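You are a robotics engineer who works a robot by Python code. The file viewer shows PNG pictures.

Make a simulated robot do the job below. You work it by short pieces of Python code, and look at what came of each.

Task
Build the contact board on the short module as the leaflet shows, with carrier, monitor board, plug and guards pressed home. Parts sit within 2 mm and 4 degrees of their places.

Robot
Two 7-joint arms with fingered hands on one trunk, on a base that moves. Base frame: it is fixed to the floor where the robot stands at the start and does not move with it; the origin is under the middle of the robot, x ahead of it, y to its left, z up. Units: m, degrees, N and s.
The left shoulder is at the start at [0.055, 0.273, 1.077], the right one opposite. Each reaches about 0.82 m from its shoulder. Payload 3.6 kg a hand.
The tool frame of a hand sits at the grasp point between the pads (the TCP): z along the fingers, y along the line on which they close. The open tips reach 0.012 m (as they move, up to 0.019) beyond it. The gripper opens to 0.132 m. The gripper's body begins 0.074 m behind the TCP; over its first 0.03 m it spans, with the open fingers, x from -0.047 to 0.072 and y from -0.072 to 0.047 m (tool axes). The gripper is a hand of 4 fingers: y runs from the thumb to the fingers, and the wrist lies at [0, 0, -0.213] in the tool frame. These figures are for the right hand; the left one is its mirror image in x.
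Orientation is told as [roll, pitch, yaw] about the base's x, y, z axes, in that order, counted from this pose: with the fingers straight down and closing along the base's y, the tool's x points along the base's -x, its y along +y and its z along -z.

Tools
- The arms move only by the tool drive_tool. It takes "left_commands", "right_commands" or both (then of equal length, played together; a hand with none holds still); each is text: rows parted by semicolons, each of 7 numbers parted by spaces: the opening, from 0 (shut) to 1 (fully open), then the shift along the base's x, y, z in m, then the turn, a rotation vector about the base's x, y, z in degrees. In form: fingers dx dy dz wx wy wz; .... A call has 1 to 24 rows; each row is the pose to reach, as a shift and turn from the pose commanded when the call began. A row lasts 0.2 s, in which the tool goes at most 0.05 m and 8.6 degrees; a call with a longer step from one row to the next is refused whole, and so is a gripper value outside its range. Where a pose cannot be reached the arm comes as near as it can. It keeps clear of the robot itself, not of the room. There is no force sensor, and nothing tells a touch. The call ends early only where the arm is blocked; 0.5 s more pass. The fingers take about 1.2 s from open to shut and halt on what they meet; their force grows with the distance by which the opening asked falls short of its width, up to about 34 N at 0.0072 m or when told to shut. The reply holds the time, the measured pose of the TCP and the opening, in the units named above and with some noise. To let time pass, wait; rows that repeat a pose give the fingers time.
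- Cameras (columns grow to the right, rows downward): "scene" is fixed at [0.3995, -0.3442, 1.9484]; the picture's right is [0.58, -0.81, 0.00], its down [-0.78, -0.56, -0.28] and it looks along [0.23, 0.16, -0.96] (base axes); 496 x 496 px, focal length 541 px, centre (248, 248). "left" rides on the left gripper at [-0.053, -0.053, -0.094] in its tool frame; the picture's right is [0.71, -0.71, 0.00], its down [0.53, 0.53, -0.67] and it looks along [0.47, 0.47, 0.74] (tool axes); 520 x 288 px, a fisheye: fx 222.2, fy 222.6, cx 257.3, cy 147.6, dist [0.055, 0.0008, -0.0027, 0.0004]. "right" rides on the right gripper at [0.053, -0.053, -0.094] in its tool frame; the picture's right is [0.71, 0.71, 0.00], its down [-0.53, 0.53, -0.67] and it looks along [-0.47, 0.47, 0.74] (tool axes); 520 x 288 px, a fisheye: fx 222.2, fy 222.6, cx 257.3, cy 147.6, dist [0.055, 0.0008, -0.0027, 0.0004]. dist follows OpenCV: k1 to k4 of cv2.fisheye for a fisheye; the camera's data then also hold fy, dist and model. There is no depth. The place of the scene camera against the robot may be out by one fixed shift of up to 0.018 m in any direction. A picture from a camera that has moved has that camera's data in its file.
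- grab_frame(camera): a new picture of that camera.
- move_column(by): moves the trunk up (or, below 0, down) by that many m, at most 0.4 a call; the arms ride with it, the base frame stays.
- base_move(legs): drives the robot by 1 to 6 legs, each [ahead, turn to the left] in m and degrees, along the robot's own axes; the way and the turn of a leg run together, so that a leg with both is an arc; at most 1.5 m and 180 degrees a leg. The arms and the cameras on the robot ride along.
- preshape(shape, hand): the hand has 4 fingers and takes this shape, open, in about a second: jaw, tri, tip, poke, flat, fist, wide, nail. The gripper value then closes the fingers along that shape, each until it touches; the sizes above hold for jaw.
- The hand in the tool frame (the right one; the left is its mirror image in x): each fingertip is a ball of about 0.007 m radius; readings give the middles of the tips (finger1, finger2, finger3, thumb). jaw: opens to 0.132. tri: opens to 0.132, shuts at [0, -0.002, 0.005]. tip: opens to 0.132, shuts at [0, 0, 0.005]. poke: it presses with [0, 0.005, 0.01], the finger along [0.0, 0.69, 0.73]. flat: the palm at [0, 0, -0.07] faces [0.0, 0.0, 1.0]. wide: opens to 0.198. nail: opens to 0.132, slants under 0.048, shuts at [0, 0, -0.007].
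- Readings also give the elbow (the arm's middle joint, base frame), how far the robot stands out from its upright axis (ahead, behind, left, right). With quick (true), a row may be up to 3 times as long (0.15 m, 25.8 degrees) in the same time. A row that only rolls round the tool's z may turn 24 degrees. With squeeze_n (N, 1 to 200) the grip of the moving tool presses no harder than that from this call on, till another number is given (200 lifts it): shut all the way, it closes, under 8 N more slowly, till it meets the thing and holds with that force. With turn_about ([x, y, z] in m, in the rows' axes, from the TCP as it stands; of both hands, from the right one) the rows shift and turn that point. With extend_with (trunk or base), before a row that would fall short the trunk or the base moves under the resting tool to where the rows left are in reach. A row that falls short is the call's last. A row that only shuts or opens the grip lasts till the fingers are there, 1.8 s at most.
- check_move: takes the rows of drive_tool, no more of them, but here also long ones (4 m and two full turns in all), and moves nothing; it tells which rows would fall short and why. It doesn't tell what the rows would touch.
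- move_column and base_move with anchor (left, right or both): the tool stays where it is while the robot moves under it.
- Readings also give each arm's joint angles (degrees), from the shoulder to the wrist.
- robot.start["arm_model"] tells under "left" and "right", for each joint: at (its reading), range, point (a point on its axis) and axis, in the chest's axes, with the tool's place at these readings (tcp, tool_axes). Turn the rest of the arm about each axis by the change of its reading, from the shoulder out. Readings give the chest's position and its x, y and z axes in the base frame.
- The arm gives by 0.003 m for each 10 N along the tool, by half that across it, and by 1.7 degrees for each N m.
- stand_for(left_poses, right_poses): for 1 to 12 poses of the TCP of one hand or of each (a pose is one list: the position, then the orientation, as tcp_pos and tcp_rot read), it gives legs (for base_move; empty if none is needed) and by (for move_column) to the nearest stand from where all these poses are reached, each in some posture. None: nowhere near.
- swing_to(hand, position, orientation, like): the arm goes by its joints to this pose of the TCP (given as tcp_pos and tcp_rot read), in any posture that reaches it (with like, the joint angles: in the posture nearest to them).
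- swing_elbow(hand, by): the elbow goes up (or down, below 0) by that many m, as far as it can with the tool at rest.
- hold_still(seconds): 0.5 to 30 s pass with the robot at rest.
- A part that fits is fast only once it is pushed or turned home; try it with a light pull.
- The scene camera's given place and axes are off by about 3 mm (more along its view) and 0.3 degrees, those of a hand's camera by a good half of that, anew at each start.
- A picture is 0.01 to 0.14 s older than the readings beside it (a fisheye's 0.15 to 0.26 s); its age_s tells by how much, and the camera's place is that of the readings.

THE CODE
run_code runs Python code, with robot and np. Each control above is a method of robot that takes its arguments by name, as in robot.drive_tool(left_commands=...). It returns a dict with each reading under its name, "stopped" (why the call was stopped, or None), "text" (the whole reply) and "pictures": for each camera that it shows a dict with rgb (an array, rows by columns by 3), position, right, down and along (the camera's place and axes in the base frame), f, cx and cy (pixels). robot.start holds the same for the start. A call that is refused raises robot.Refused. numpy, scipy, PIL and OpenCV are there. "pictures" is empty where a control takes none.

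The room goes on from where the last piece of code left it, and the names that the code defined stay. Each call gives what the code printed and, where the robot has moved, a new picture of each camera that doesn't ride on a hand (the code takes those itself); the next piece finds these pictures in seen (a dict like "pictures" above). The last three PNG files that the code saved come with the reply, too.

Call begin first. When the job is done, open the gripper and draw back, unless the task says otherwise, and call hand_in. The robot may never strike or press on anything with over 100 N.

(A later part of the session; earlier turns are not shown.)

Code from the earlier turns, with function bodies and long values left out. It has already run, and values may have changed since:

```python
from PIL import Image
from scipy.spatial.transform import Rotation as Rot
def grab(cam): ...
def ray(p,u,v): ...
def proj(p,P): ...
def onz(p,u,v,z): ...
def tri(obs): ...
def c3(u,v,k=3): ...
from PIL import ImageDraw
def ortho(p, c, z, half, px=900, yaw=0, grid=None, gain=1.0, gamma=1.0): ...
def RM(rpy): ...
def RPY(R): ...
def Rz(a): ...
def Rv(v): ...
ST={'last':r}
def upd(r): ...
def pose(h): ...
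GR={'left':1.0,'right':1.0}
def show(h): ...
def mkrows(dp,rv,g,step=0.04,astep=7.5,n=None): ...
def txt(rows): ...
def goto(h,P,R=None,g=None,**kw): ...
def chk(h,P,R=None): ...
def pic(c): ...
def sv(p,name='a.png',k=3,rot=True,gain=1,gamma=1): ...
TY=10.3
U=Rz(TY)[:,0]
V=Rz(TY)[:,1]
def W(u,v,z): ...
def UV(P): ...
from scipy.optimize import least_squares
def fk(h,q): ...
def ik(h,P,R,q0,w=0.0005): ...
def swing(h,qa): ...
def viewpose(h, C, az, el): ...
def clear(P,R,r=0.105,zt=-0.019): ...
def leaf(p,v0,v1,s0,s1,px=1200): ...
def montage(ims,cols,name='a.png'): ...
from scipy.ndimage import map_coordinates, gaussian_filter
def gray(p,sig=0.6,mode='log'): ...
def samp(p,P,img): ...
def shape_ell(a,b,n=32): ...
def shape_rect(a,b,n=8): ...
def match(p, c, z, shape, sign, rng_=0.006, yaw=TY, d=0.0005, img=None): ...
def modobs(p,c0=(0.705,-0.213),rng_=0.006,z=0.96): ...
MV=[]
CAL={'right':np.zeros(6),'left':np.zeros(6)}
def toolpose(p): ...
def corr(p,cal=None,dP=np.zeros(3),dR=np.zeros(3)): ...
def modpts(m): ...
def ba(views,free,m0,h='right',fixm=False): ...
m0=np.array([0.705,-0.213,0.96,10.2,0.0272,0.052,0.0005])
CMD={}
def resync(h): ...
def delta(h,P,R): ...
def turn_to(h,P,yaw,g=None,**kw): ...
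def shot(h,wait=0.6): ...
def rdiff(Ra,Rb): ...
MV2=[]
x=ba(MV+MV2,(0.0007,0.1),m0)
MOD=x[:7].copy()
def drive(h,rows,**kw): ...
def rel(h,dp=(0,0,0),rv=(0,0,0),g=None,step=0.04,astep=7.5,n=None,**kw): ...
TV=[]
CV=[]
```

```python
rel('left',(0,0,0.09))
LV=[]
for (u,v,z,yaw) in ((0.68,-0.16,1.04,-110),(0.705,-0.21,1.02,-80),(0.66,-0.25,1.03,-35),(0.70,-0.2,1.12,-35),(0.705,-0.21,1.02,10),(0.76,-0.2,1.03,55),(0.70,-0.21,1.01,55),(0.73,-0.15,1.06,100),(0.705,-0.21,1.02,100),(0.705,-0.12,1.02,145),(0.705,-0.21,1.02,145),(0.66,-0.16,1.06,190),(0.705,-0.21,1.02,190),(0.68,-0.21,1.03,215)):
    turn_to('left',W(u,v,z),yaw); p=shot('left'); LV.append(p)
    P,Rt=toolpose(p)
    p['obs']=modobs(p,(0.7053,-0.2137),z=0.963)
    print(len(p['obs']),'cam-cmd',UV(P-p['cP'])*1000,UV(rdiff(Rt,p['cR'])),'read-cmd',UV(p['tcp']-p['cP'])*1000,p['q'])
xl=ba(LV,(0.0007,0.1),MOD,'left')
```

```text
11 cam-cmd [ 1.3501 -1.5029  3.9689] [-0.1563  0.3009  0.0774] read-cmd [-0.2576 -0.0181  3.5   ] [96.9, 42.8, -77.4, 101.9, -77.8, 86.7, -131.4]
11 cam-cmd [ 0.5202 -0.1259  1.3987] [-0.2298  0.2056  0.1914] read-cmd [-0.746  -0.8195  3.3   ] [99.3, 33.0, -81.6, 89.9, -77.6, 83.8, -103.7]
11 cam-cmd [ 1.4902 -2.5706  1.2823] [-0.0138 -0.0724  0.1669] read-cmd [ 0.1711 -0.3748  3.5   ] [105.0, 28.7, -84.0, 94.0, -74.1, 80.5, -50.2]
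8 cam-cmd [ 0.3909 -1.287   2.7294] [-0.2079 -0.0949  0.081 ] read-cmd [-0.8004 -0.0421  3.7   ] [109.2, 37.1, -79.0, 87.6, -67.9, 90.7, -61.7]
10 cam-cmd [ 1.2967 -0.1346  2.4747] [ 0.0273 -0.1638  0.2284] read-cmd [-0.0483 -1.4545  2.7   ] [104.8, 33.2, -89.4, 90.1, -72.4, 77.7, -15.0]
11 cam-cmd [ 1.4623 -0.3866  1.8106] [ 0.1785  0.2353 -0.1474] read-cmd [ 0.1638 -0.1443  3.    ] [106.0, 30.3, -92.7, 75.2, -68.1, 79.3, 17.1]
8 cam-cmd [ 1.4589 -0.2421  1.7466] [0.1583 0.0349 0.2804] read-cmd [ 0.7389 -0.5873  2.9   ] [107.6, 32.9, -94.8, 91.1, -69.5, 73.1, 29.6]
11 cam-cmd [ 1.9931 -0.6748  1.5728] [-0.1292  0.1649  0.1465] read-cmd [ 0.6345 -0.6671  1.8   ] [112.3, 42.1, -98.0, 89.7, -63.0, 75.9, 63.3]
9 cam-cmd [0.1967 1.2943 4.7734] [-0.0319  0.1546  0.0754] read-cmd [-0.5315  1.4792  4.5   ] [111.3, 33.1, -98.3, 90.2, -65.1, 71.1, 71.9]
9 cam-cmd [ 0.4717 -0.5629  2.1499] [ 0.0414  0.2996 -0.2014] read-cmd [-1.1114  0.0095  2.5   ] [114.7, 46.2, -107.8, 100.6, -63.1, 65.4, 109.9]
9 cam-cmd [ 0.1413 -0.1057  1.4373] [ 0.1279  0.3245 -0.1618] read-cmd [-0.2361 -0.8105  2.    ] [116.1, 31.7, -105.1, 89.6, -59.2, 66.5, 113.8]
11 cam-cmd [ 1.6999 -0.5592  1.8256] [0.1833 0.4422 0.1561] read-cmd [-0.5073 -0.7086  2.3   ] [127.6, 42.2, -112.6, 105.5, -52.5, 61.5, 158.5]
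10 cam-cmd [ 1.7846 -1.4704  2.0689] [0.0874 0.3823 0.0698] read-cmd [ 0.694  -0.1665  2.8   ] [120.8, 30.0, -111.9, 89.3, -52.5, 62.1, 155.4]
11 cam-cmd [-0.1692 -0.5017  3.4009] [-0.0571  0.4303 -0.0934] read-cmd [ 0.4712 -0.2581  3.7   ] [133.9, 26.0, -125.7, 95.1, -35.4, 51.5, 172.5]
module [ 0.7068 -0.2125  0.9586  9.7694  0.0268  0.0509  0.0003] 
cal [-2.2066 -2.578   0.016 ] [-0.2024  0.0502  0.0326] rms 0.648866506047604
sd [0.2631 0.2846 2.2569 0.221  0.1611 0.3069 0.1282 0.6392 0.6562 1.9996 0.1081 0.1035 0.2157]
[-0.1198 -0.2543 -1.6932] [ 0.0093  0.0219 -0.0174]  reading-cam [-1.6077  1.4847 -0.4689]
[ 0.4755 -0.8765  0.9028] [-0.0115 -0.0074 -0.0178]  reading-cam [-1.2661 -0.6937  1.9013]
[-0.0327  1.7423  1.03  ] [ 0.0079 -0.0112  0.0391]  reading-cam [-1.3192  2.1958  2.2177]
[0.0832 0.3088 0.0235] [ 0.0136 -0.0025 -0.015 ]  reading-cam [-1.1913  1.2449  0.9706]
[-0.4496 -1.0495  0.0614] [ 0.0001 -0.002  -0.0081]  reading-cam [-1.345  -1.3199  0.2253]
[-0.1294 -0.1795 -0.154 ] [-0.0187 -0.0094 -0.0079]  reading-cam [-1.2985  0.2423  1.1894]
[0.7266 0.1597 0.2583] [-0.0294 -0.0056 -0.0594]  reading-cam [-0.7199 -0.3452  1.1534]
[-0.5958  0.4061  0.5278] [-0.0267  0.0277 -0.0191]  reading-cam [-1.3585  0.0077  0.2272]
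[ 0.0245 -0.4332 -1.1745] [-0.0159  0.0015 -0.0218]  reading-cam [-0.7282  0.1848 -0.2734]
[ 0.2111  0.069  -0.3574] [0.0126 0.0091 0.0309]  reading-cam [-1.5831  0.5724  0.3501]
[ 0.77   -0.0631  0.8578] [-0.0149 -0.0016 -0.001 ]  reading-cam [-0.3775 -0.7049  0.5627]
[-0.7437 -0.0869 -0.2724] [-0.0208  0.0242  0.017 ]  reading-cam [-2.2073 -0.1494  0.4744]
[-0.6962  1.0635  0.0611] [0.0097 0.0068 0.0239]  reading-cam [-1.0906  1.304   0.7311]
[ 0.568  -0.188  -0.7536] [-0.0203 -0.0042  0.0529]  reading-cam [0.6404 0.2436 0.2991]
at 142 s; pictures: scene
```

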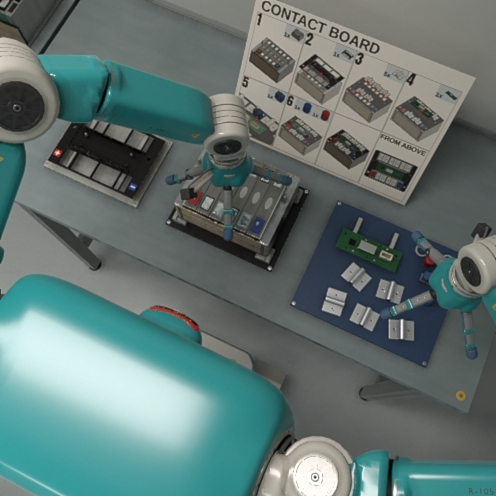

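```python
CAL['left']=xl[7:13].copy(); CAL['left'][2]=-0.0015; CAL['right'][2]=0.0015
SH={'right':np.mean([p['tcp']-toolpose(p)[0] for p in MV+MV2+TV],0),'left':np.mean([p['tcp']-toolpose(p)[0] for p in LV+CV],0)}
print(UV(SH['right'])*1000,UV(SH['left'])*1000)
_corr=corr
def cor(p):
    P,Rt=toolpose(p); h=p['h']
    return _corr(p,None,0.5*(SH[h]+(p['tcp']-P)))
CVc=[cor(p) for p in CV]
ortho(CVc[1],W(0.68,0.085,0),0.895,(0.09,0.12),1440,TY,grid=0.01,gamma=0.55).save('a.png')
ortho(CVc[6],W(0.68,0.085,0),0.895,(0.09,0.12),1440,TY,grid=0.01,gamma=0.55).save('b.png')
ortho(CVc[4],W(0.68,0.085,0),0.895,(0.09,0.12),1440,TY,grid=0.01,gamma=0.55).save('c.png')
for p in CVc: print(UV(p['position']))
```

```text
[0.2493 1.2462 1.1481] [-1.1544  0.2025  0.4169]
[0.7596 0.0832 1.1179]
[0.7593 0.0837 1.058 ]
[0.7367 0.1394 1.058 ]
[0.6792 0.1635 1.0594]
[0.7358 0.0289 1.0565]
[0.6799 0.0067 1.0595]
[0.6239 0.0303 1.0584]
[0.6049 0.0651 1.0582]
at 142 s; pictures: a.png, b.png, c.png
```

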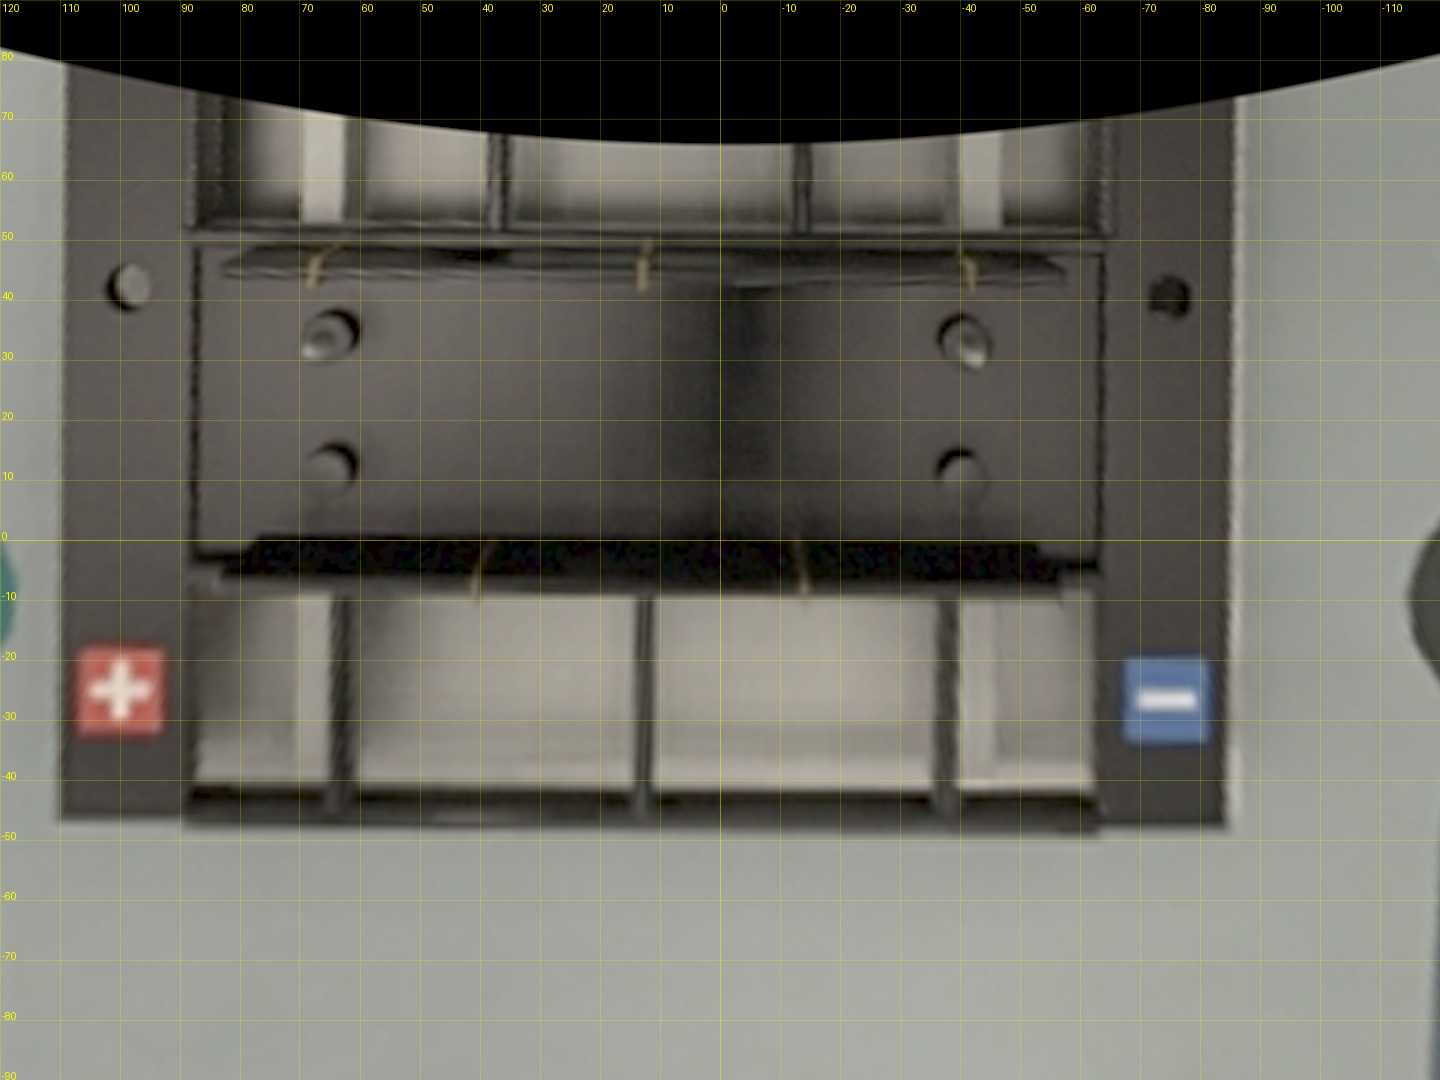

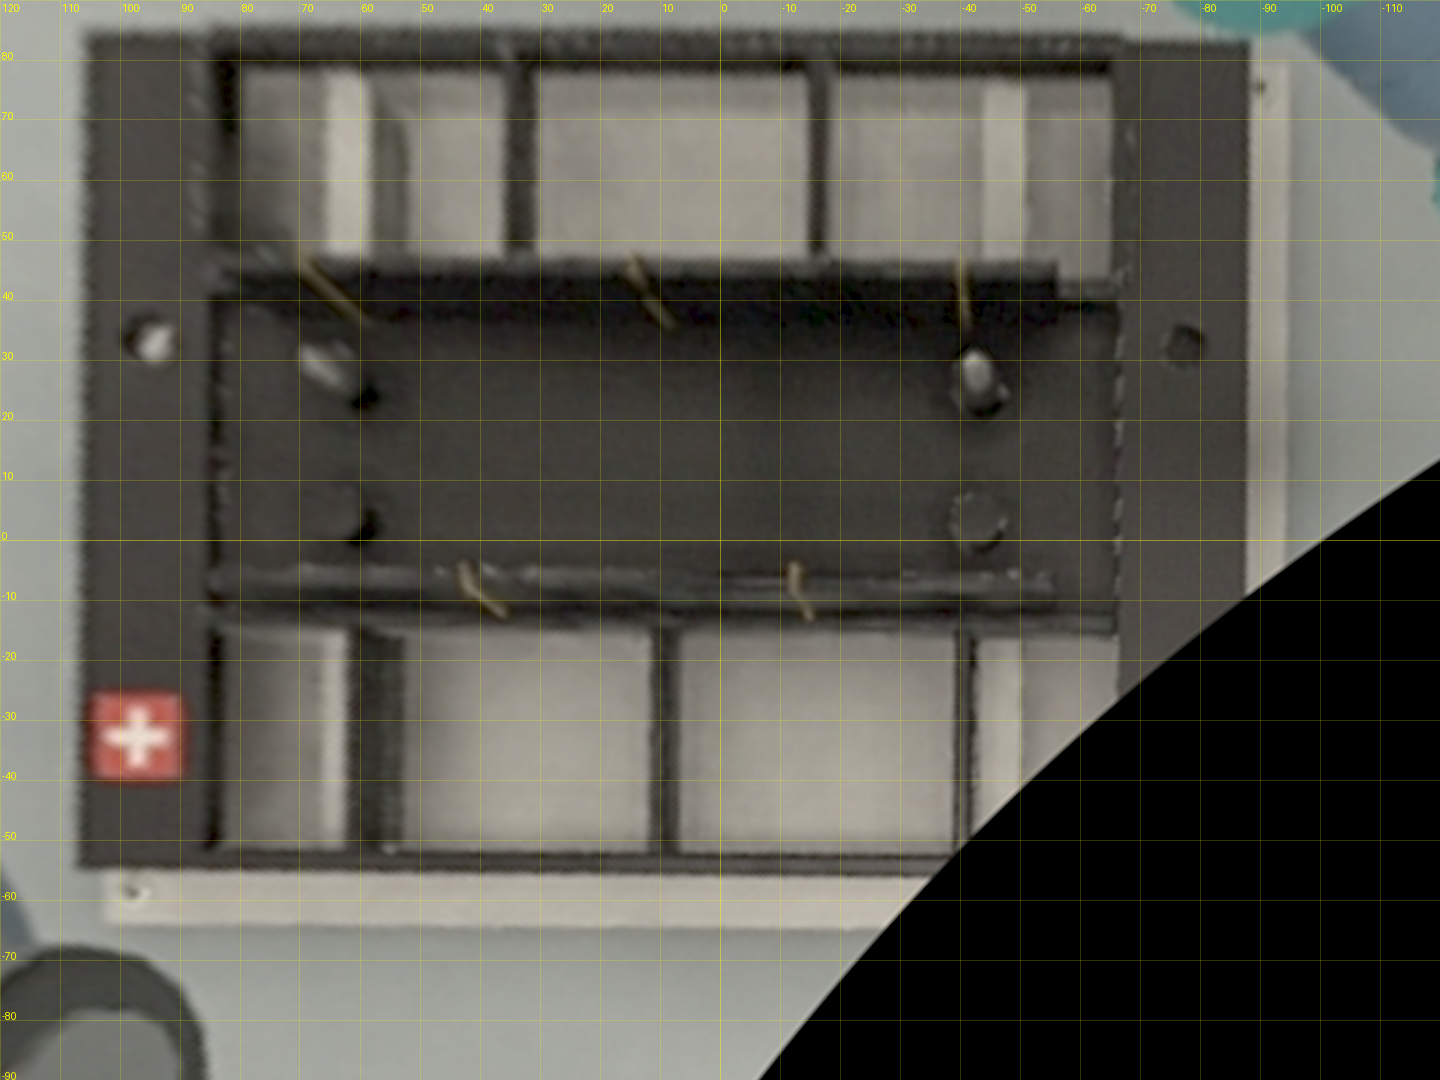

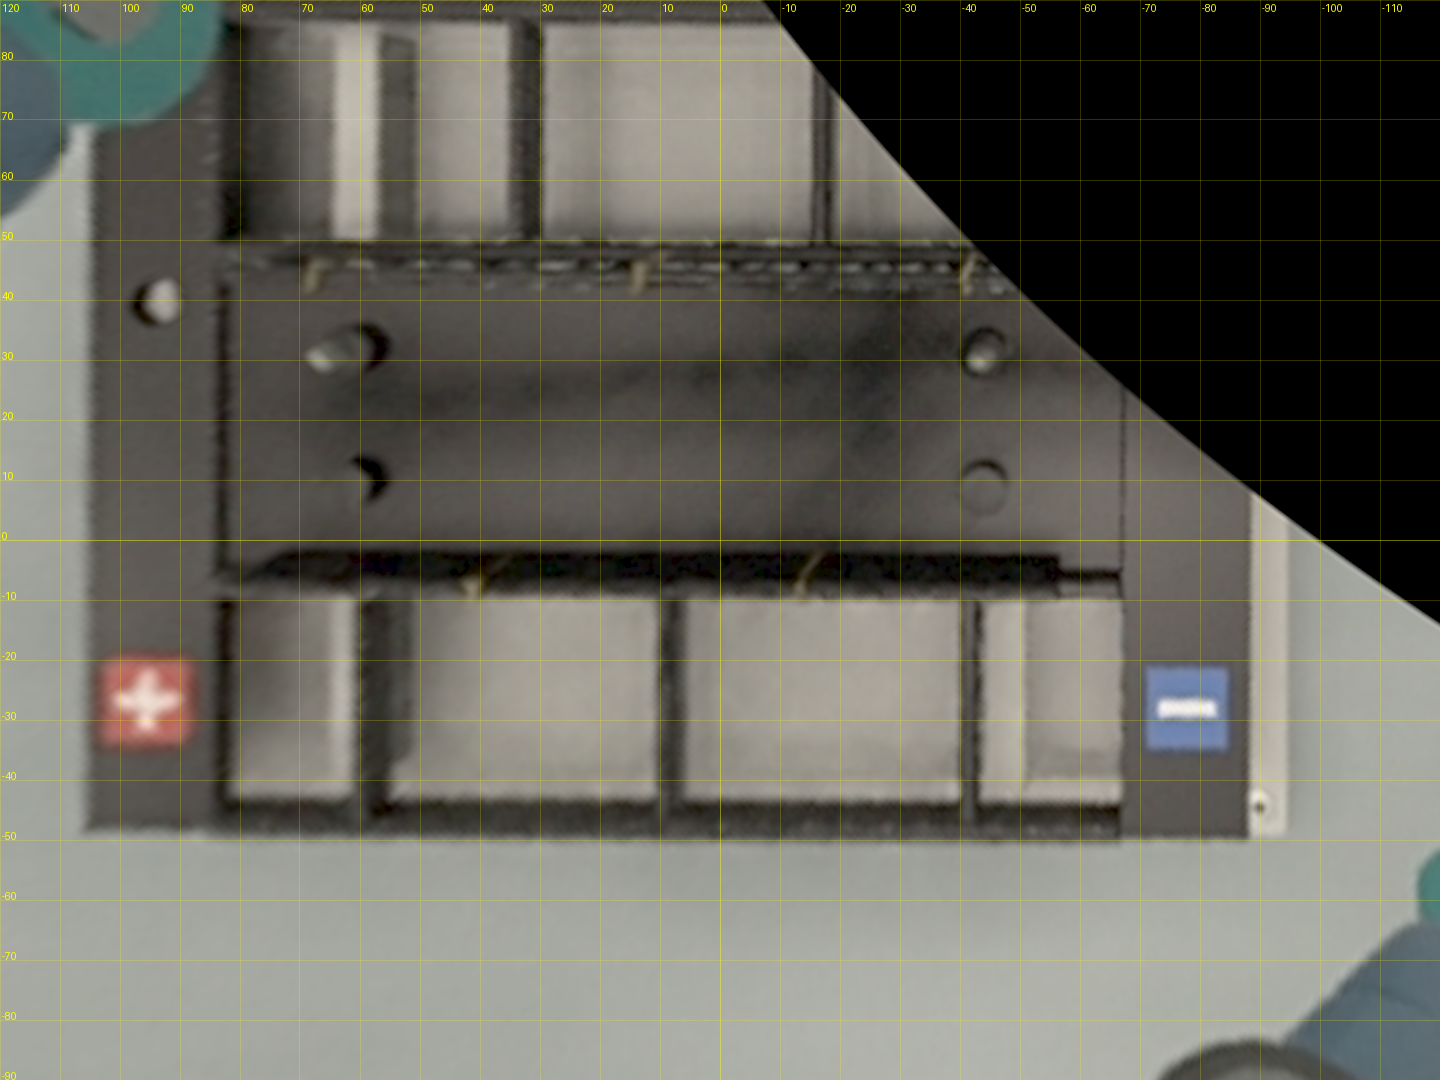

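```python
def otri(c,z0,sc,cx,cy,obs,yaw=TY):
    o=[]
    for p,x_,y_ in obs:
        P=np.array([c[0],c[1],z0])+Rz(yaw)@np.array([(cy-y_)/sc/1000,(cx-x_)/sc/1000,0])
        o.append((p,*proj(p,P)))
    X,res=tri(o); return X,np.abs(res).max()
pts={'plus':[(120,690),(138,737),(147,701)],'minus':[(1166,700),None,(1187,708)],'holeL':[(128,286),(148,341),(156,302)],'holeR':[(1169,297),(1183,346),None],
'wf1':[(315,272),(305,263),(311,275)],'wf2':[(642,274),(636,263),(639,277)],'wf3':[(970,276),(963,266),(967,278)],'wn1':[(476,592),(466,575),(471,592)],'wn2':[(804,594),(795,576),(801,592)],
'pinL':[(311,351),(307,353),(316,358)],'pinR':[(977,359),(974,357),(981,362)],'NL':[(57,819),(78,865),(85,830)],'NR':[(1228,826),None,(1248,838)],
'bossNL':[(328,470),(345,515),(350,484)],'bossNR':[(964,476),(975,520),(984,488)],'floorNL':[(192,552),(213,590),(220,568)]}
CP={}
for k,l in pts.items():
    X,e=otri(W(0.68,0.085,0),0.895,6,720,540,[(p,*xy) for p,xy in zip((CVc[1],CVc[6],CVc[4]),l) if xy]); CP[k]=X; print(k,UV(X),e)
```

```text
plus [0.6483 0.1909 0.8849] 0.7
minus [0.6462 0.0057 0.8839] 0.1
holeL [0.7192 0.1906 0.8833] 0.9
holeR [0.718  0.0061 0.885 ] 0.5
wf1 [0.7247 0.1519 0.8971] 0.6
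wf2 [0.7245 0.0977 0.8974] 0.7
wf3 [0.7242 0.0439 0.8973] 0.7
wn1 [0.673  0.1248 0.8985] 0.5
wn2 [0.6728 0.0711 0.8985] 0.6
pinL [0.7109 0.1532 0.8948] 1.0
pinR [0.7101 0.0421 0.8955] 1.0
NL [0.6256 0.2017 0.885 ] 0.7
NR [ 0.6235 -0.0052  0.8841] 0.3
bossNL [0.6873 0.1539 0.8857] 0.8
bossNR [0.6865 0.0423 0.8862] 1.0
floorNL [0.6734 0.1764 0.887 ] 1.4
at 142 s; pictures: none, as the robot has not moved
```

```python
CC=(CP['holeL']+CP['holeR'])/2-0.020*Rz(9.7)[:,0]; CC[2]=0.8845; print(UV(CC))
def recentre(h,views):
    # shift my record of the commanded pose so that it matches the measured one on average
    d=np.mean([cor(p)['P']-p['cP'] for p in views],0); e=np.mean([rdiff(cor(p)['Rt'],p['cR']) for p in views],0)
    print('recentre',UV(d)*1000,UV(e)); CMD[h]=[CMD[h][0]+d,Rv(e)@CMD[h][1]]
recentre('left',LV)
rel('left',(0,0,0.03))
turn_to('left',W(0.6987,0.098,1.05),54.7)
upd(robot.preshape(shape='jaw',hand='left'))
goto('left',CC+[0,0,0.04],[0,0,54.7],g=0.68)
p=shot('left'); show('left'); print(p['tips']); sv(p,'a.png',gamma=0.6)
print(UV(cor(p)['P']-p['cP'])*1000,UV(rdiff(cor(p)['Rt'],p['cR'])))
```

```text
[0.6986 0.0985 0.8845]
recentre [-0.1228 -0.377   2.8813] [-0.0016  0.1889  0.0621]
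left t 150.6 pos [0.6676, 0.2217, 0.924] rot [0.1, 0.2, 54.8] w 0.0886 q [100.8, 73.0, -118.0, 106.9, -77.4, 56.7, -0.8]
[[-0.0511  0.0004  0.0049]
 [-0.0004  0.051   0.0045]
 [ 0.0508  0.0005  0.0053]
 [-0.0001 -0.051   0.0047]]
[-1.78    1.0145 -0.3997] [0.028  0.0636 0.0819]
at 151 s; pictures: scene, a.png
```

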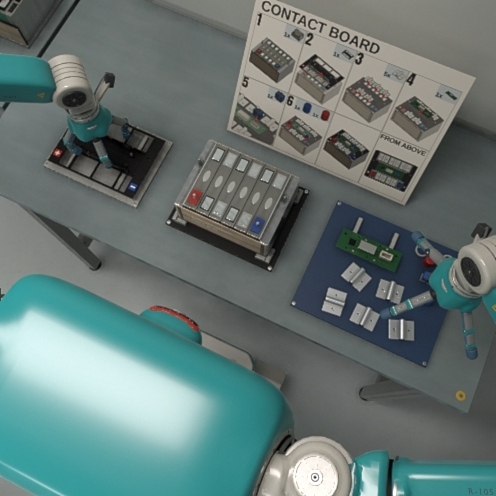

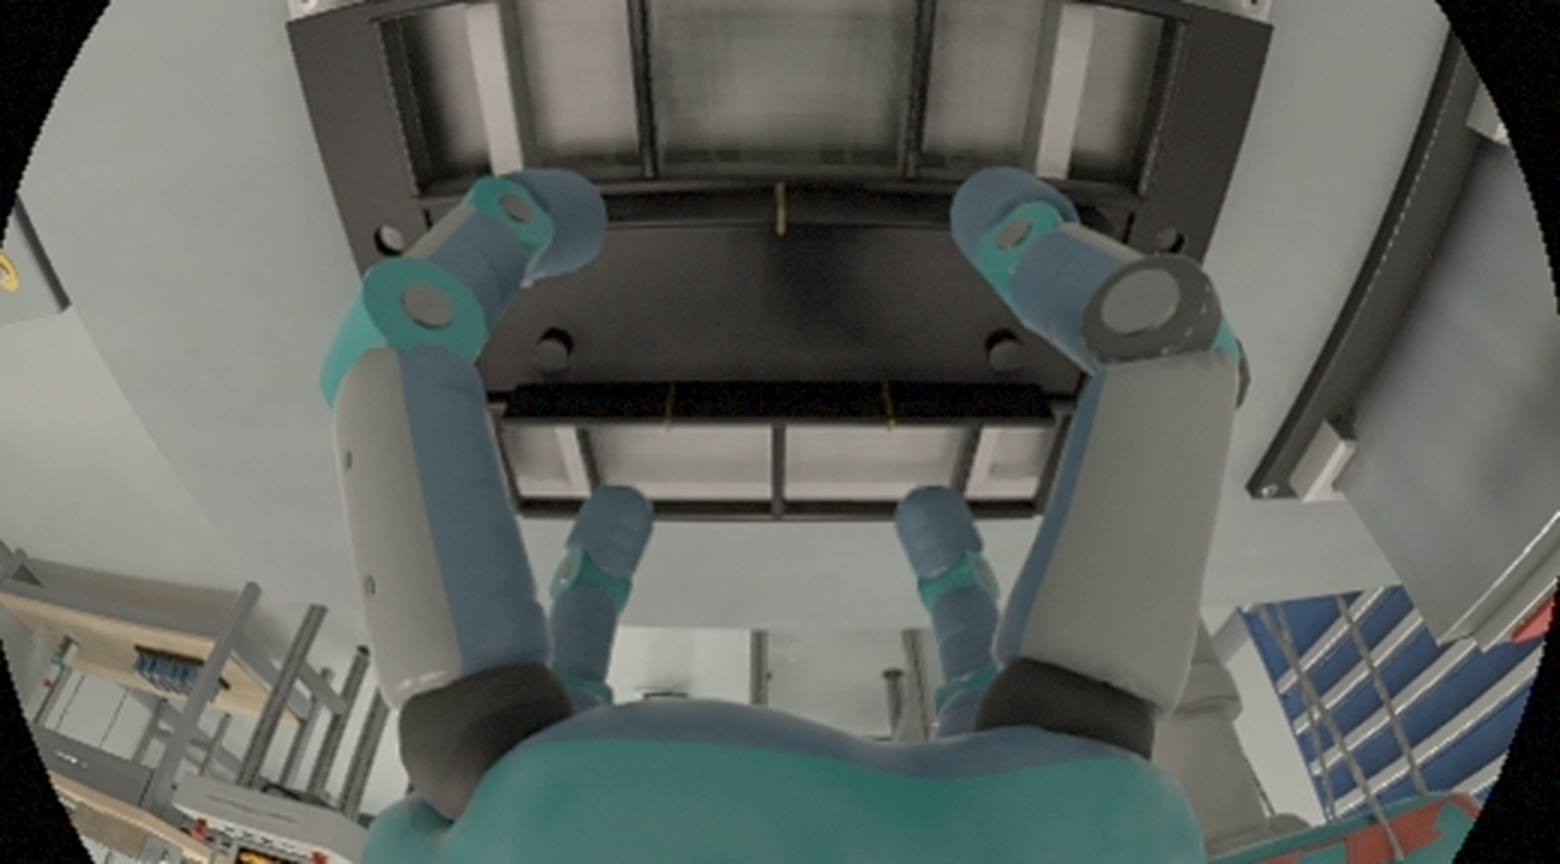

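```python
def seg(a,b,nrm,sign,step=0.003):
    a=np.array(a,float); b=np.array(b,float); n=max(2,int(np.linalg.norm(b-a)/step)); t=(np.arange(n)+.5)/n
    return a+t[:,None]*(b-a),np.tile(np.array(nrm,float),(n,1)),np.full(n,sign,float)
def circ(c,r,sign,n=16,a0=0,a1=360):
    t=np.radians(a0+(a1-a0)*(np.arange(n)+.5)/n); N=np.c_[np.cos(t),np.sin(t),0*t]
    return np.array(c)+r*N,N,np.full(n,sign,float)
def rect(c,a,b,sign,step=0.003,inset=0.001):
    x,y,z=c; i=inset
    return cat([seg((x+a,y-b+i,z),(x+a,y+b-i,z),(1,0,0),sign,step),seg((x-a,y-b+i,z),(x-a,y+b-i,z),(-1,0,0),sign,step),seg((x-a+i,y+b,z),(x+a-i,y+b,z),(0,1,0),sign,step),seg((x-a+i,y-b,z),(x+a-i,y-b,z),(0,-1,0),sign,step)])
def cat(L): return tuple(np.concatenate([l[i] for l in L]) for i in range(3))
def handmask(p):
    # teal and grey-blue finger colours are not separable everywhere; optional explicit mask
    return p.get('mask')
def find_edges(p,P,N,S,r=3.0,thr=0.04,img=None):
    # S=+1: brighter inside (against the normal), -1: darker inside, 0 either
    img=gray(p,0.5) if img is None else img
    uv=proj(p,P); T=np.cross(N,[0,0,1.]) if N.shape[1]==3 else None
    bad=np.linalg.norm(T,axis=1)<1e-6; T[bad]=[1,0,0]
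    t2=proj(p,P+T*1e-4)-uv; n2=np.c_[t2[:,1],-t2[:,0]]; n2/=np.linalg.norm(n2,axis=1)[:,None]+1e-12
    n2*=np.sign(((proj(p,P+N*1e-4)-uv)*n2).sum(1))[:,None]
    s=np.arange(-r,r+1e-9,0.125); tt=np.c_[-n2[:,1],n2[:,0]]
    def sm(o):
        out=0
        for w in (-0.8,0,0.8):
            Q=uv[:,None]+(s+o)[None,:,None]*n2[:,None]+w*tt[:,None]
            out=out+map_coordinates(img,[Q[...,1],Q[...,0]],order=1,mode='nearest')/3
        return out
    g=sm(-0.7)-sm(0.7); g=np.where(S[:,None]==0,np.abs(g),g*S[:,None])
    k=(g*np.exp(-0.5*(s/(1.2*r))**2)).argmax(1); idx=np.arange(len(k)); gm=g[idx,k]
    w=np.clip(g-0.6*gm[:,None],0,None)*(np.abs(s[None]-s[k][:,None])<1.3); off=(w*s).sum(1)/(w.sum(1)+1e-12)
    H,Wd=img.shape
    ok=(gm>thr)&(k>0)&(k<len(s)-1)&(uv[:,0]>3)&(uv[:,0]<Wd-4)&(uv[:,1]>2)&(uv[:,1]<H-3)&((P-p['position'])@p['along']>0)
    m=p.get('mask')
    if m is not None: ok&=~m[np.clip(uv[:,1].round().astype(int),0,H-1),np.clip(uv[:,0].round().astype(int),0,Wd-1)]
    return uv+off[:,None]*n2,n2,ok
def fit(views,model,x0,sig,rs=(5,3,2,1.5),thr=0.04,img=None,verbose=False):
    # model(x,i) -> P,N,S in the base frame for view i ; sig: prior widths (0 = fixed)
    x0=np.array(x0,float); x=x0.copy(); sig=np.array(sig,float); fr=sig>0
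    for r in rs:
        E=[find_edges(p,*model(x,i),r=r,thr=thr,img=None if img is None else img(p)) for i,p in enumerate(views)]
        def f(y):
            xx=x0.copy(); xx[fr]=x0[fr]+y*sig[fr]; res=[]
            for i,(p,(t,n2,ok)) in enumerate(zip(views,E)):
                res.append((((proj(p,model(xx,i)[0])-t)*n2).sum(1))[ok]/max(0.3,r/5))
            return np.r_[np.concatenate(res),y]
        s=least_squares(f,(x-x0)[fr]/sig[fr],loss='cauchy',diff_step=None)
        x[fr]=x0[fr]+s.x*sig[fr]
    res=s.fun[:-fr.sum()]*max(0.3,r/5); sd=np.zeros(len(x)); sd[fr]=np.sqrt(np.diag(np.linalg.pinv(s.jac.T@s.jac)))*sig[fr]
    info=dict(n=len(res),inl=int((np.abs(res)<0.6).sum()),med=float(np.median(np.abs(res))) if len(res) else -1,sd=sd,E=E)
    return x,info
def place(M,x):
    # x: u,v,z,yaw,(tilt about u, tilt about v)
    R=Rz(x[3]) if len(x)<6 else Rv(x[4]*U+x[5]*V)@Rz(x[3])
    return M[0]@R.T+W(*x[:3]),M[1]@R.T,M[2]
def overlay(p,Ps,name=None,k=3,box=None,gamma=0.7,cols=((255,0,255),(0,255,0),(255,255,0),(0,255,255)),rad=1.2):
    a=((p['rgb']/255.)**gamma*255).astype(np.uint8); im=Image.fromarray(a)
    box=box or (0,0,im.width,im.height); box=tuple(int(b) for b in box)
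    im=im.crop(box); im=im.resize((im.width*k,im.height*k),Image.BICUBIC); d=ImageDraw.Draw(im)
    for P,c in zip(Ps,cols):
        for u,v in np.atleast_2d(proj(p,P)):
            X=(u-box[0]+.5)*k-.5; Y=(v-box[1]+.5)*k-.5; d.ellipse([X-rad,Y-rad,X+rad,Y+rad],fill=c)
    if name: im.save(name)
    return im
def carrier_model(a=0.074,b=0.1035):
    L=[seg((-a+.002,s*b,0),(a-.002,s*b,0),(0,s,0),-1) for s in (1,-1)]
    L+=[seg((t*a,s*0.084,0),(t*a,s*(b-.002),0),(t,0,0),-1,0.002) for s in (1,-1) for t in (1,-1)]
    return cat(L)
CM=carrier_model()
goto('left',CC+[0,0,0.03],g=0.1); upd(robot.hold_still(seconds=0.8))
def nom(p):  # camera pose from the commanded pose
    P,Rt=toolpose(p); return _corr(p,None,p['cP']-P)
TT=[]
for z in (0.9005,0.8985,0.8975,0.8965,0.8955,0.8945,0.8935,0.8925):
    goto('left',[CC[0],CC[1],z]); p=shot('left'); TT.append(p); q=nom(p)
    xx,inf=fit([q],lambda x,i:place(CM,x),[*UV(CC),9.7],[.003,.003,.003,1])
    print(z,'read %.4f'%cor(p)['P'][2],'TCP above plate %.2f'%((z-xx[2])*1000),xx,inf['n'],inf['inl'],'tips z',p['tips'][:,2].mean().round(4))
overlay(q,[place(CM,xx)[0]],'a.png')
goto('left',CC+[0,0,0.03]);
```

```text
0.9005 read 0.9007 TCP above plate 15.78 [0.6997 0.0971 0.8847 9.8744] 111 111 tips z 0.0054
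0.8985 read 0.8988 TCP above plate 13.93 [0.6989 0.097  0.8846 9.7837] 110 110 tips z 0.0054
0.8975 read 0.8974 TCP above plate 13.09 [0.6996 0.0966 0.8844 9.8263] 110 110 tips z 0.0054
0.8965 read 0.8960 TCP above plate 11.80 [0.6994 0.0968 0.8847 9.848 ] 110 110 tips z 0.0054
0.8955 read 0.8956 TCP above plate 11.04 [0.6987 0.0967 0.8845 9.7746] 110 110 tips z 0.0054
0.8945 read 0.8958 TCP above plate 10.61 [0.699  0.0973 0.8839 9.6765] 110 110 tips z 0.0052
0.8935 read 0.8957 TCP above plate 10.44 [0.6988 0.0972 0.8831 9.679 ] 110 110 tips z 0.0049
0.8925 read 0.8954 TCP above plate 10.22 [0.6987 0.097  0.8823 9.8036] 110 110 tips z 0.0048
at 162 s; pictures: scene, a.png
```

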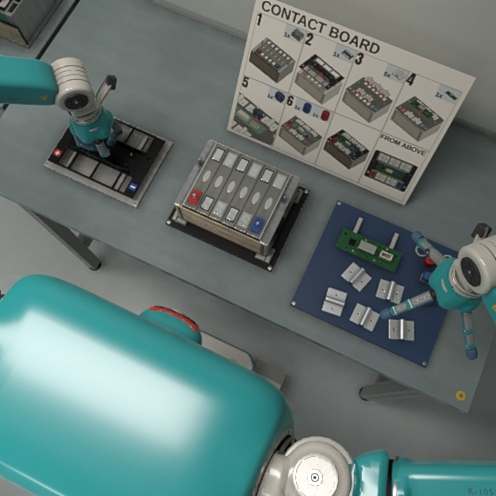

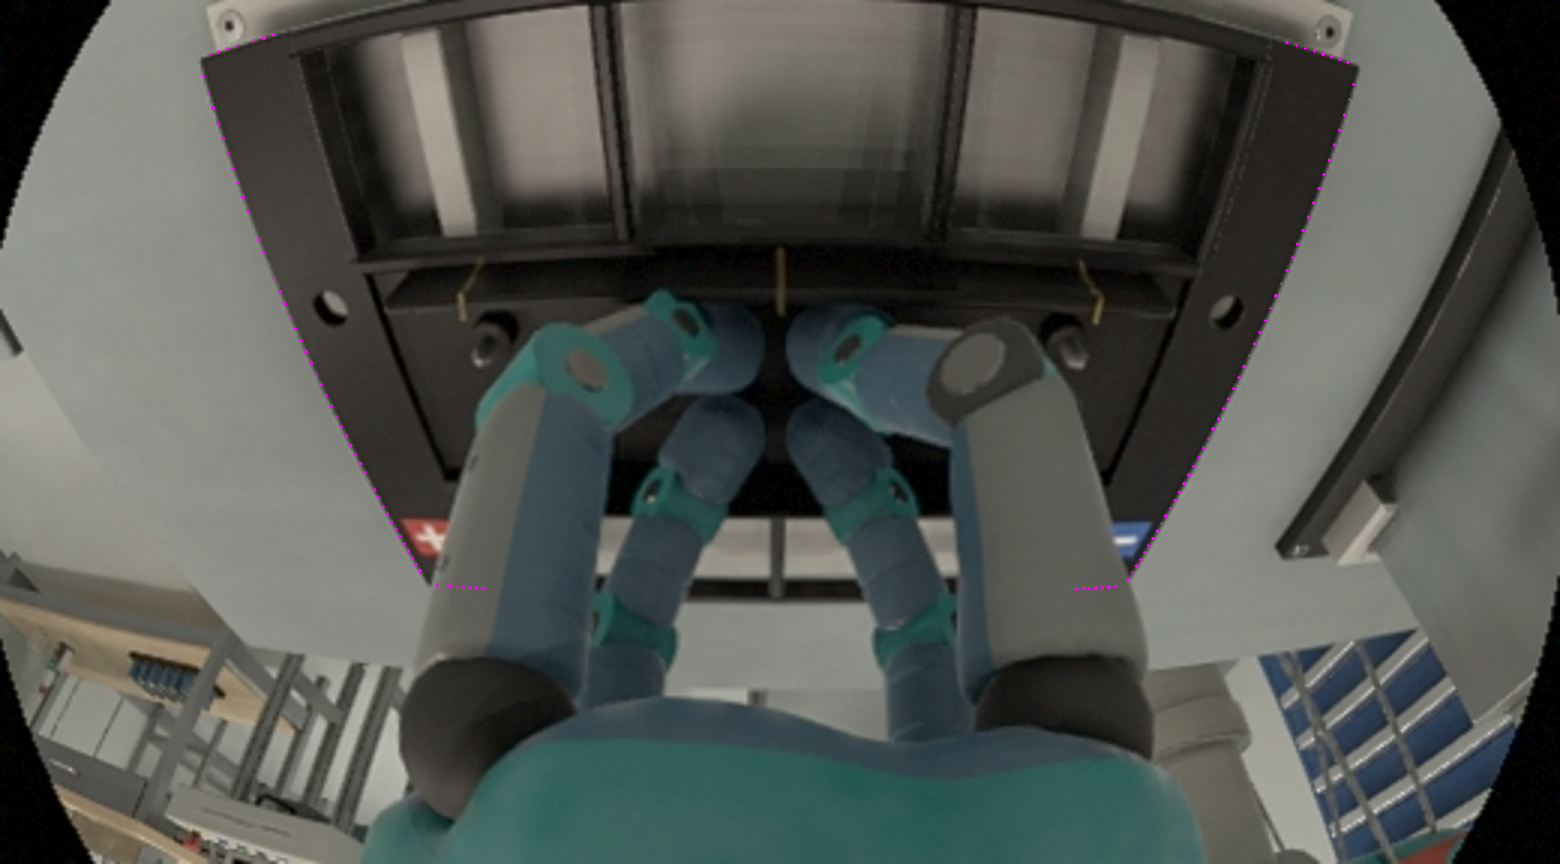

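```python
ims=[ortho(cor(p),CC,0.8975,(0.045,0.09),1440,9.7,grid=0.01,gamma=0.45,gain=1.6) for p in (TT[0],CV[3])]
montage(ims,1,'a.png')
ims=[ortho(cor(p),CC,0.8975,(0.045,0.09),1440,9.7,grid=0.01,gamma=0.45,gain=1.6) for p in (CV[5],CV[7])]
montage(ims,1,'b.png')
```

```text
at 162 s; pictures: a.png, b.png
```

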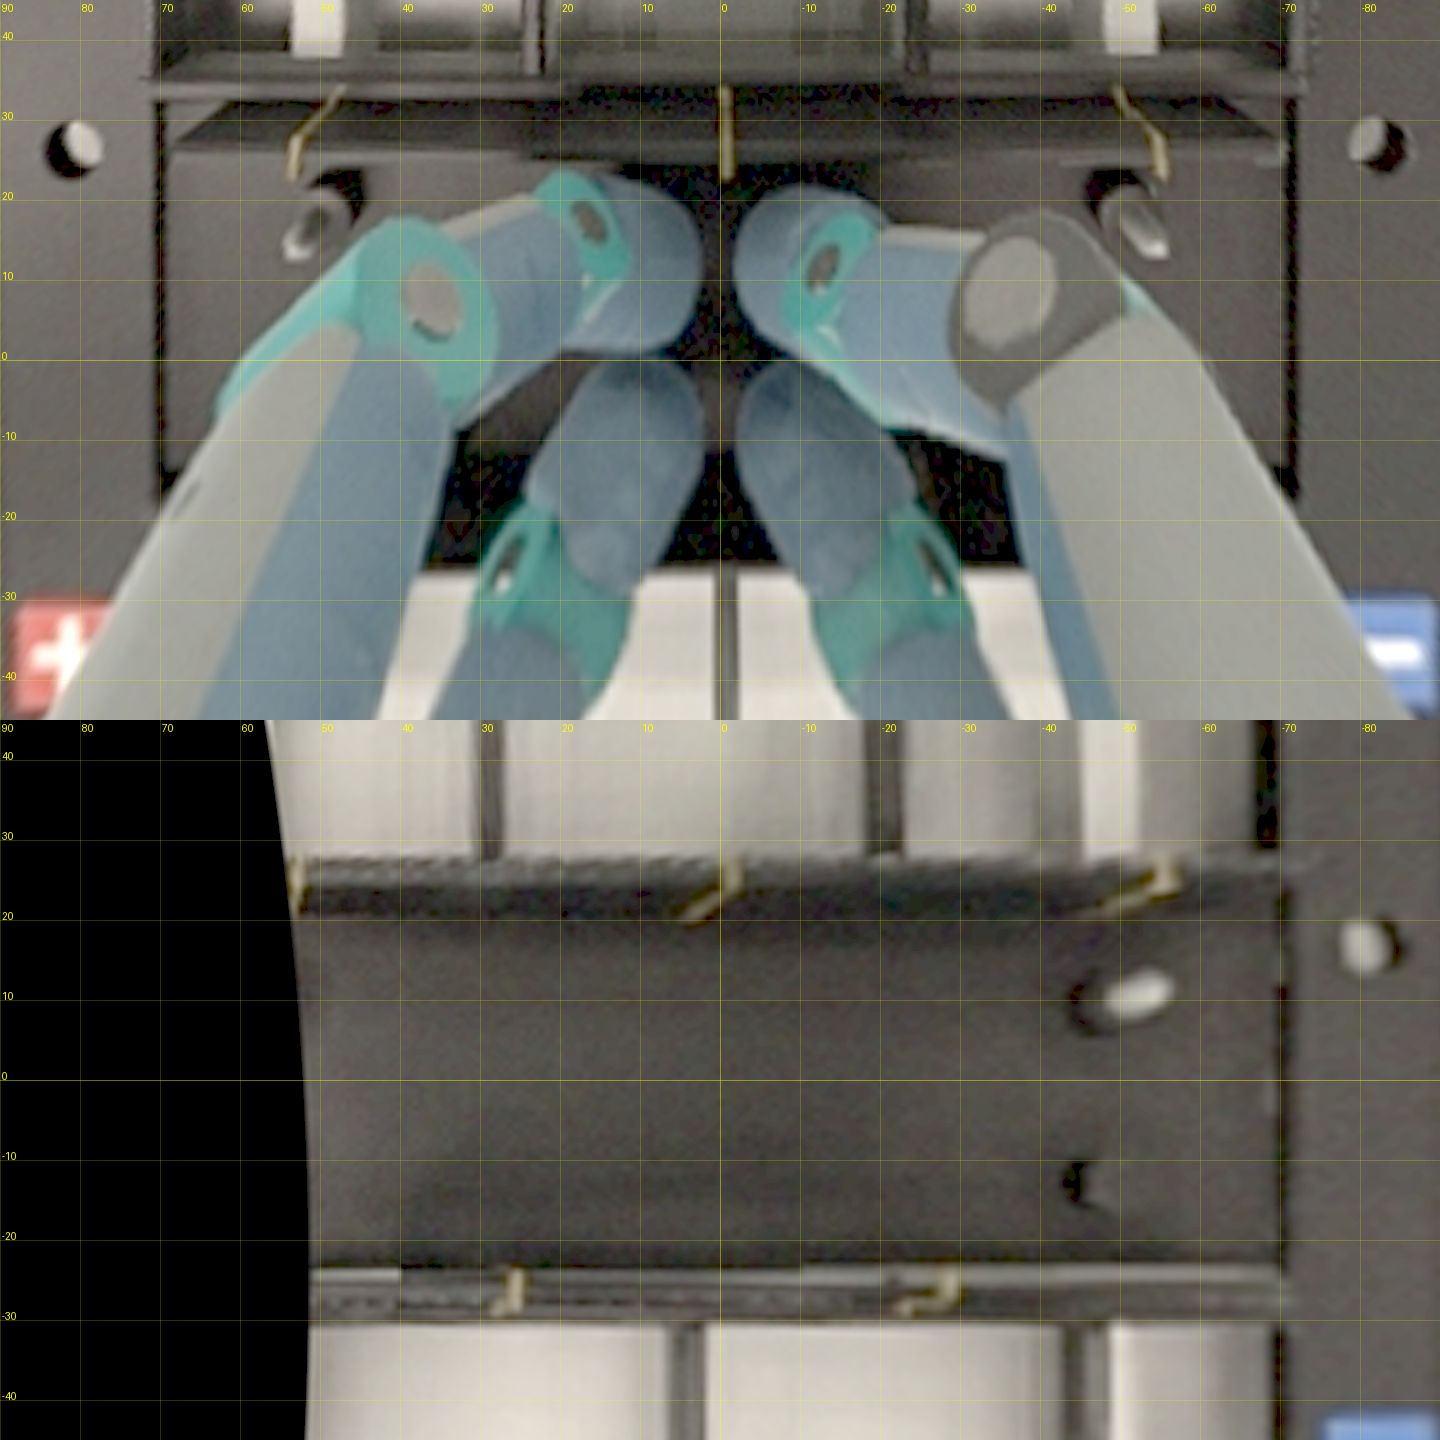

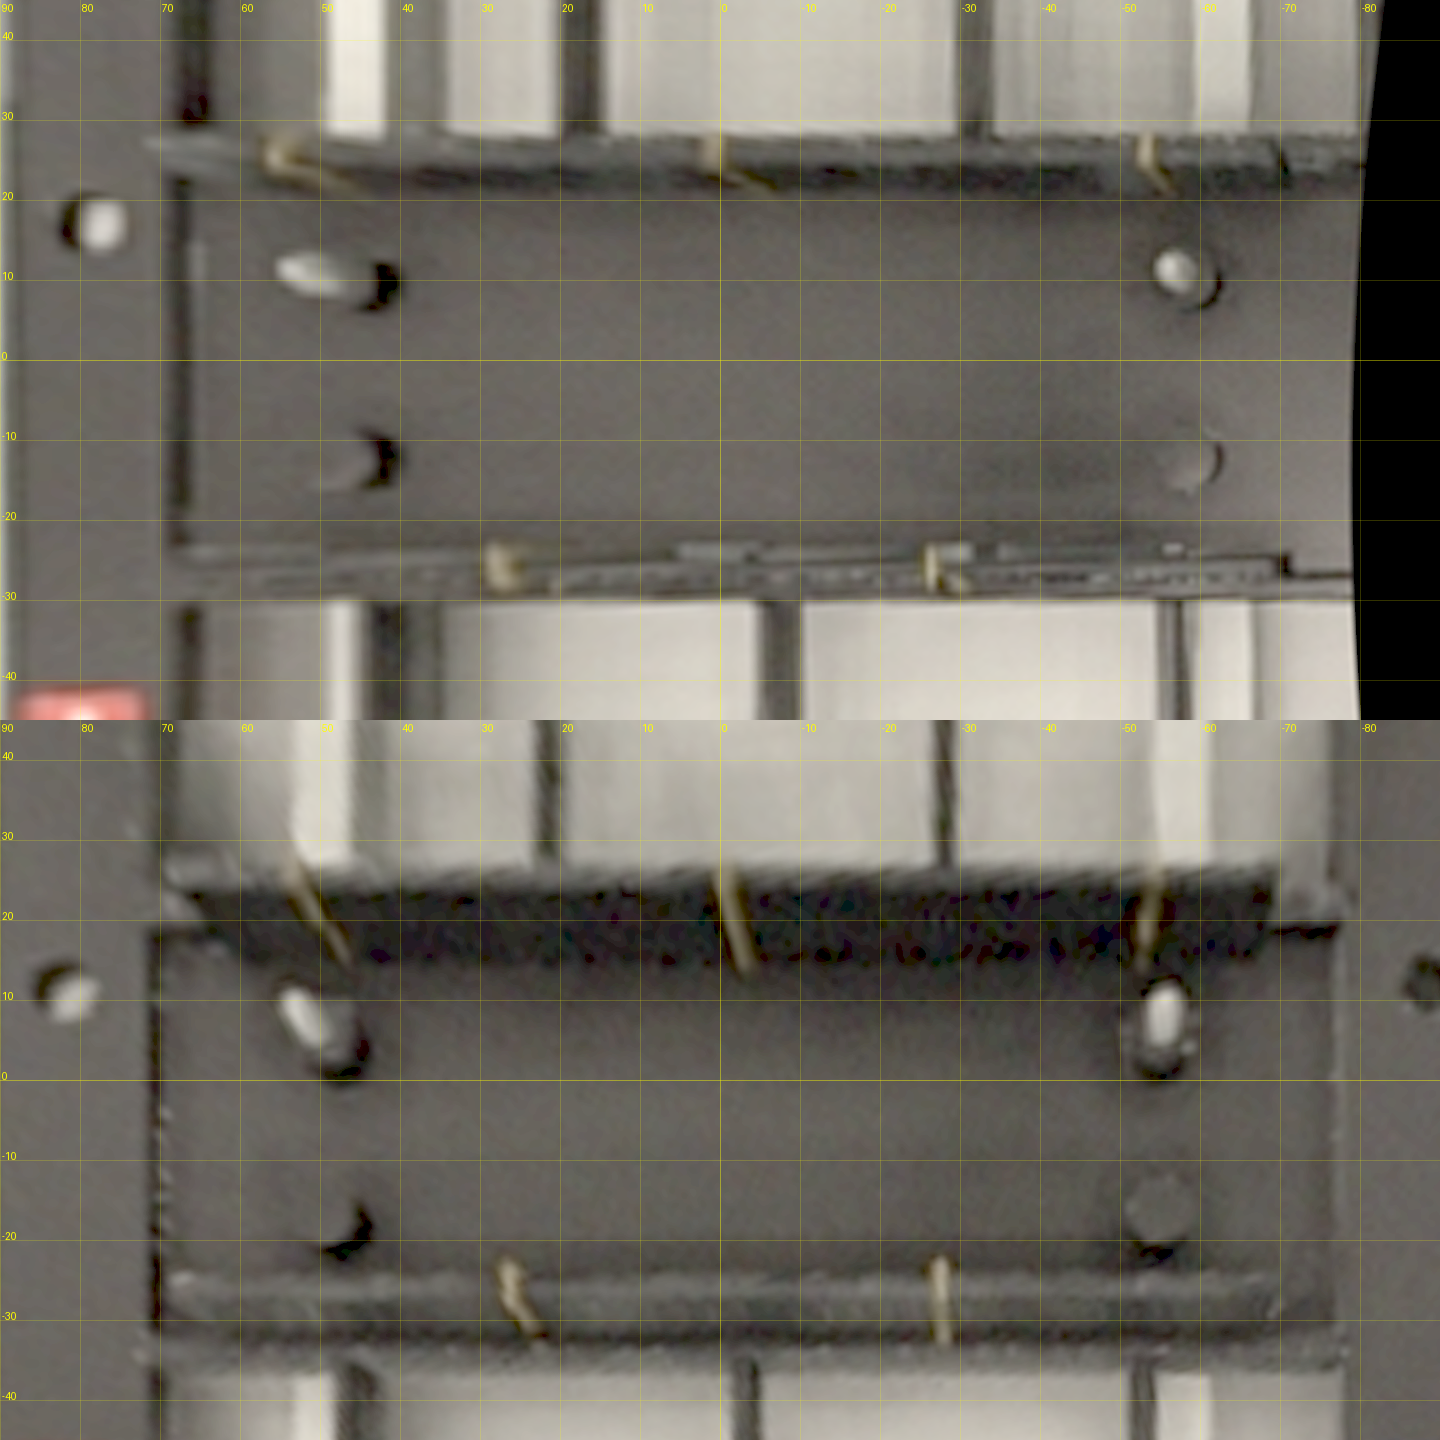

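```python
def fitmod(views):
    def f(m):
        M=modpts(m); return np.concatenate([(proj(p,M[k])-uv) for p in views for k,uv,s,d in p['obs']])
    s=least_squares(f,MOD,x_scale=[1e-3]*3+[.1]+[1e-3]*3,loss='soft_l1'); return s.x
MVc=[cor(p) for p in MV+MV2]; LVc=[cor(p) for p in LV]
print(fitmod(MVc),fitmod(LVc)); MOD=fitmod(MVc+LVc); print(MOD)
def Mo(x,y,z): return W(*MOD[:3])+Rz(MOD[3])@np.array([x,y,z])
def crops(views,P0,Ps,name,half=22,k=7,cols=5,gamma=0.7,maxn=15):
    ims=[]
    for i,p in enumerate(views):
        u,v=proj(p,P0)
        if 100<u<420 and 12<v<230:
            im=overlay(p,Ps,None,k,(u-half,v-half,u-half+2*half,v-half+2*half),gamma); ImageDraw.Draw(im).text((3,3),str(i),fill=(255,255,0)); ims.append(im)
    montage(ims[:maxn],cols,name)
for s,n in ((1,'a.png'),(-1,'b.png')):
    crops(MVc+LVc,Mo(0.02,s*0.0923,0.008),[np.array([Mo(0.02,s*0.0923,z) for z in (-0.005,0,0.005,0.01,0.015,0.02)])],n,maxn=20)
```

```text
[ 0.7056 -0.2123  0.9634  9.6646  0.0268  0.0508  0.0004] [ 0.7057 -0.2123  0.9608  9.7441  0.0268  0.051   0.0002]
[ 0.7056 -0.2122  0.9623  9.7149  0.0268  0.0509  0.0002]
at 162 s; pictures: a.png, b.png
```

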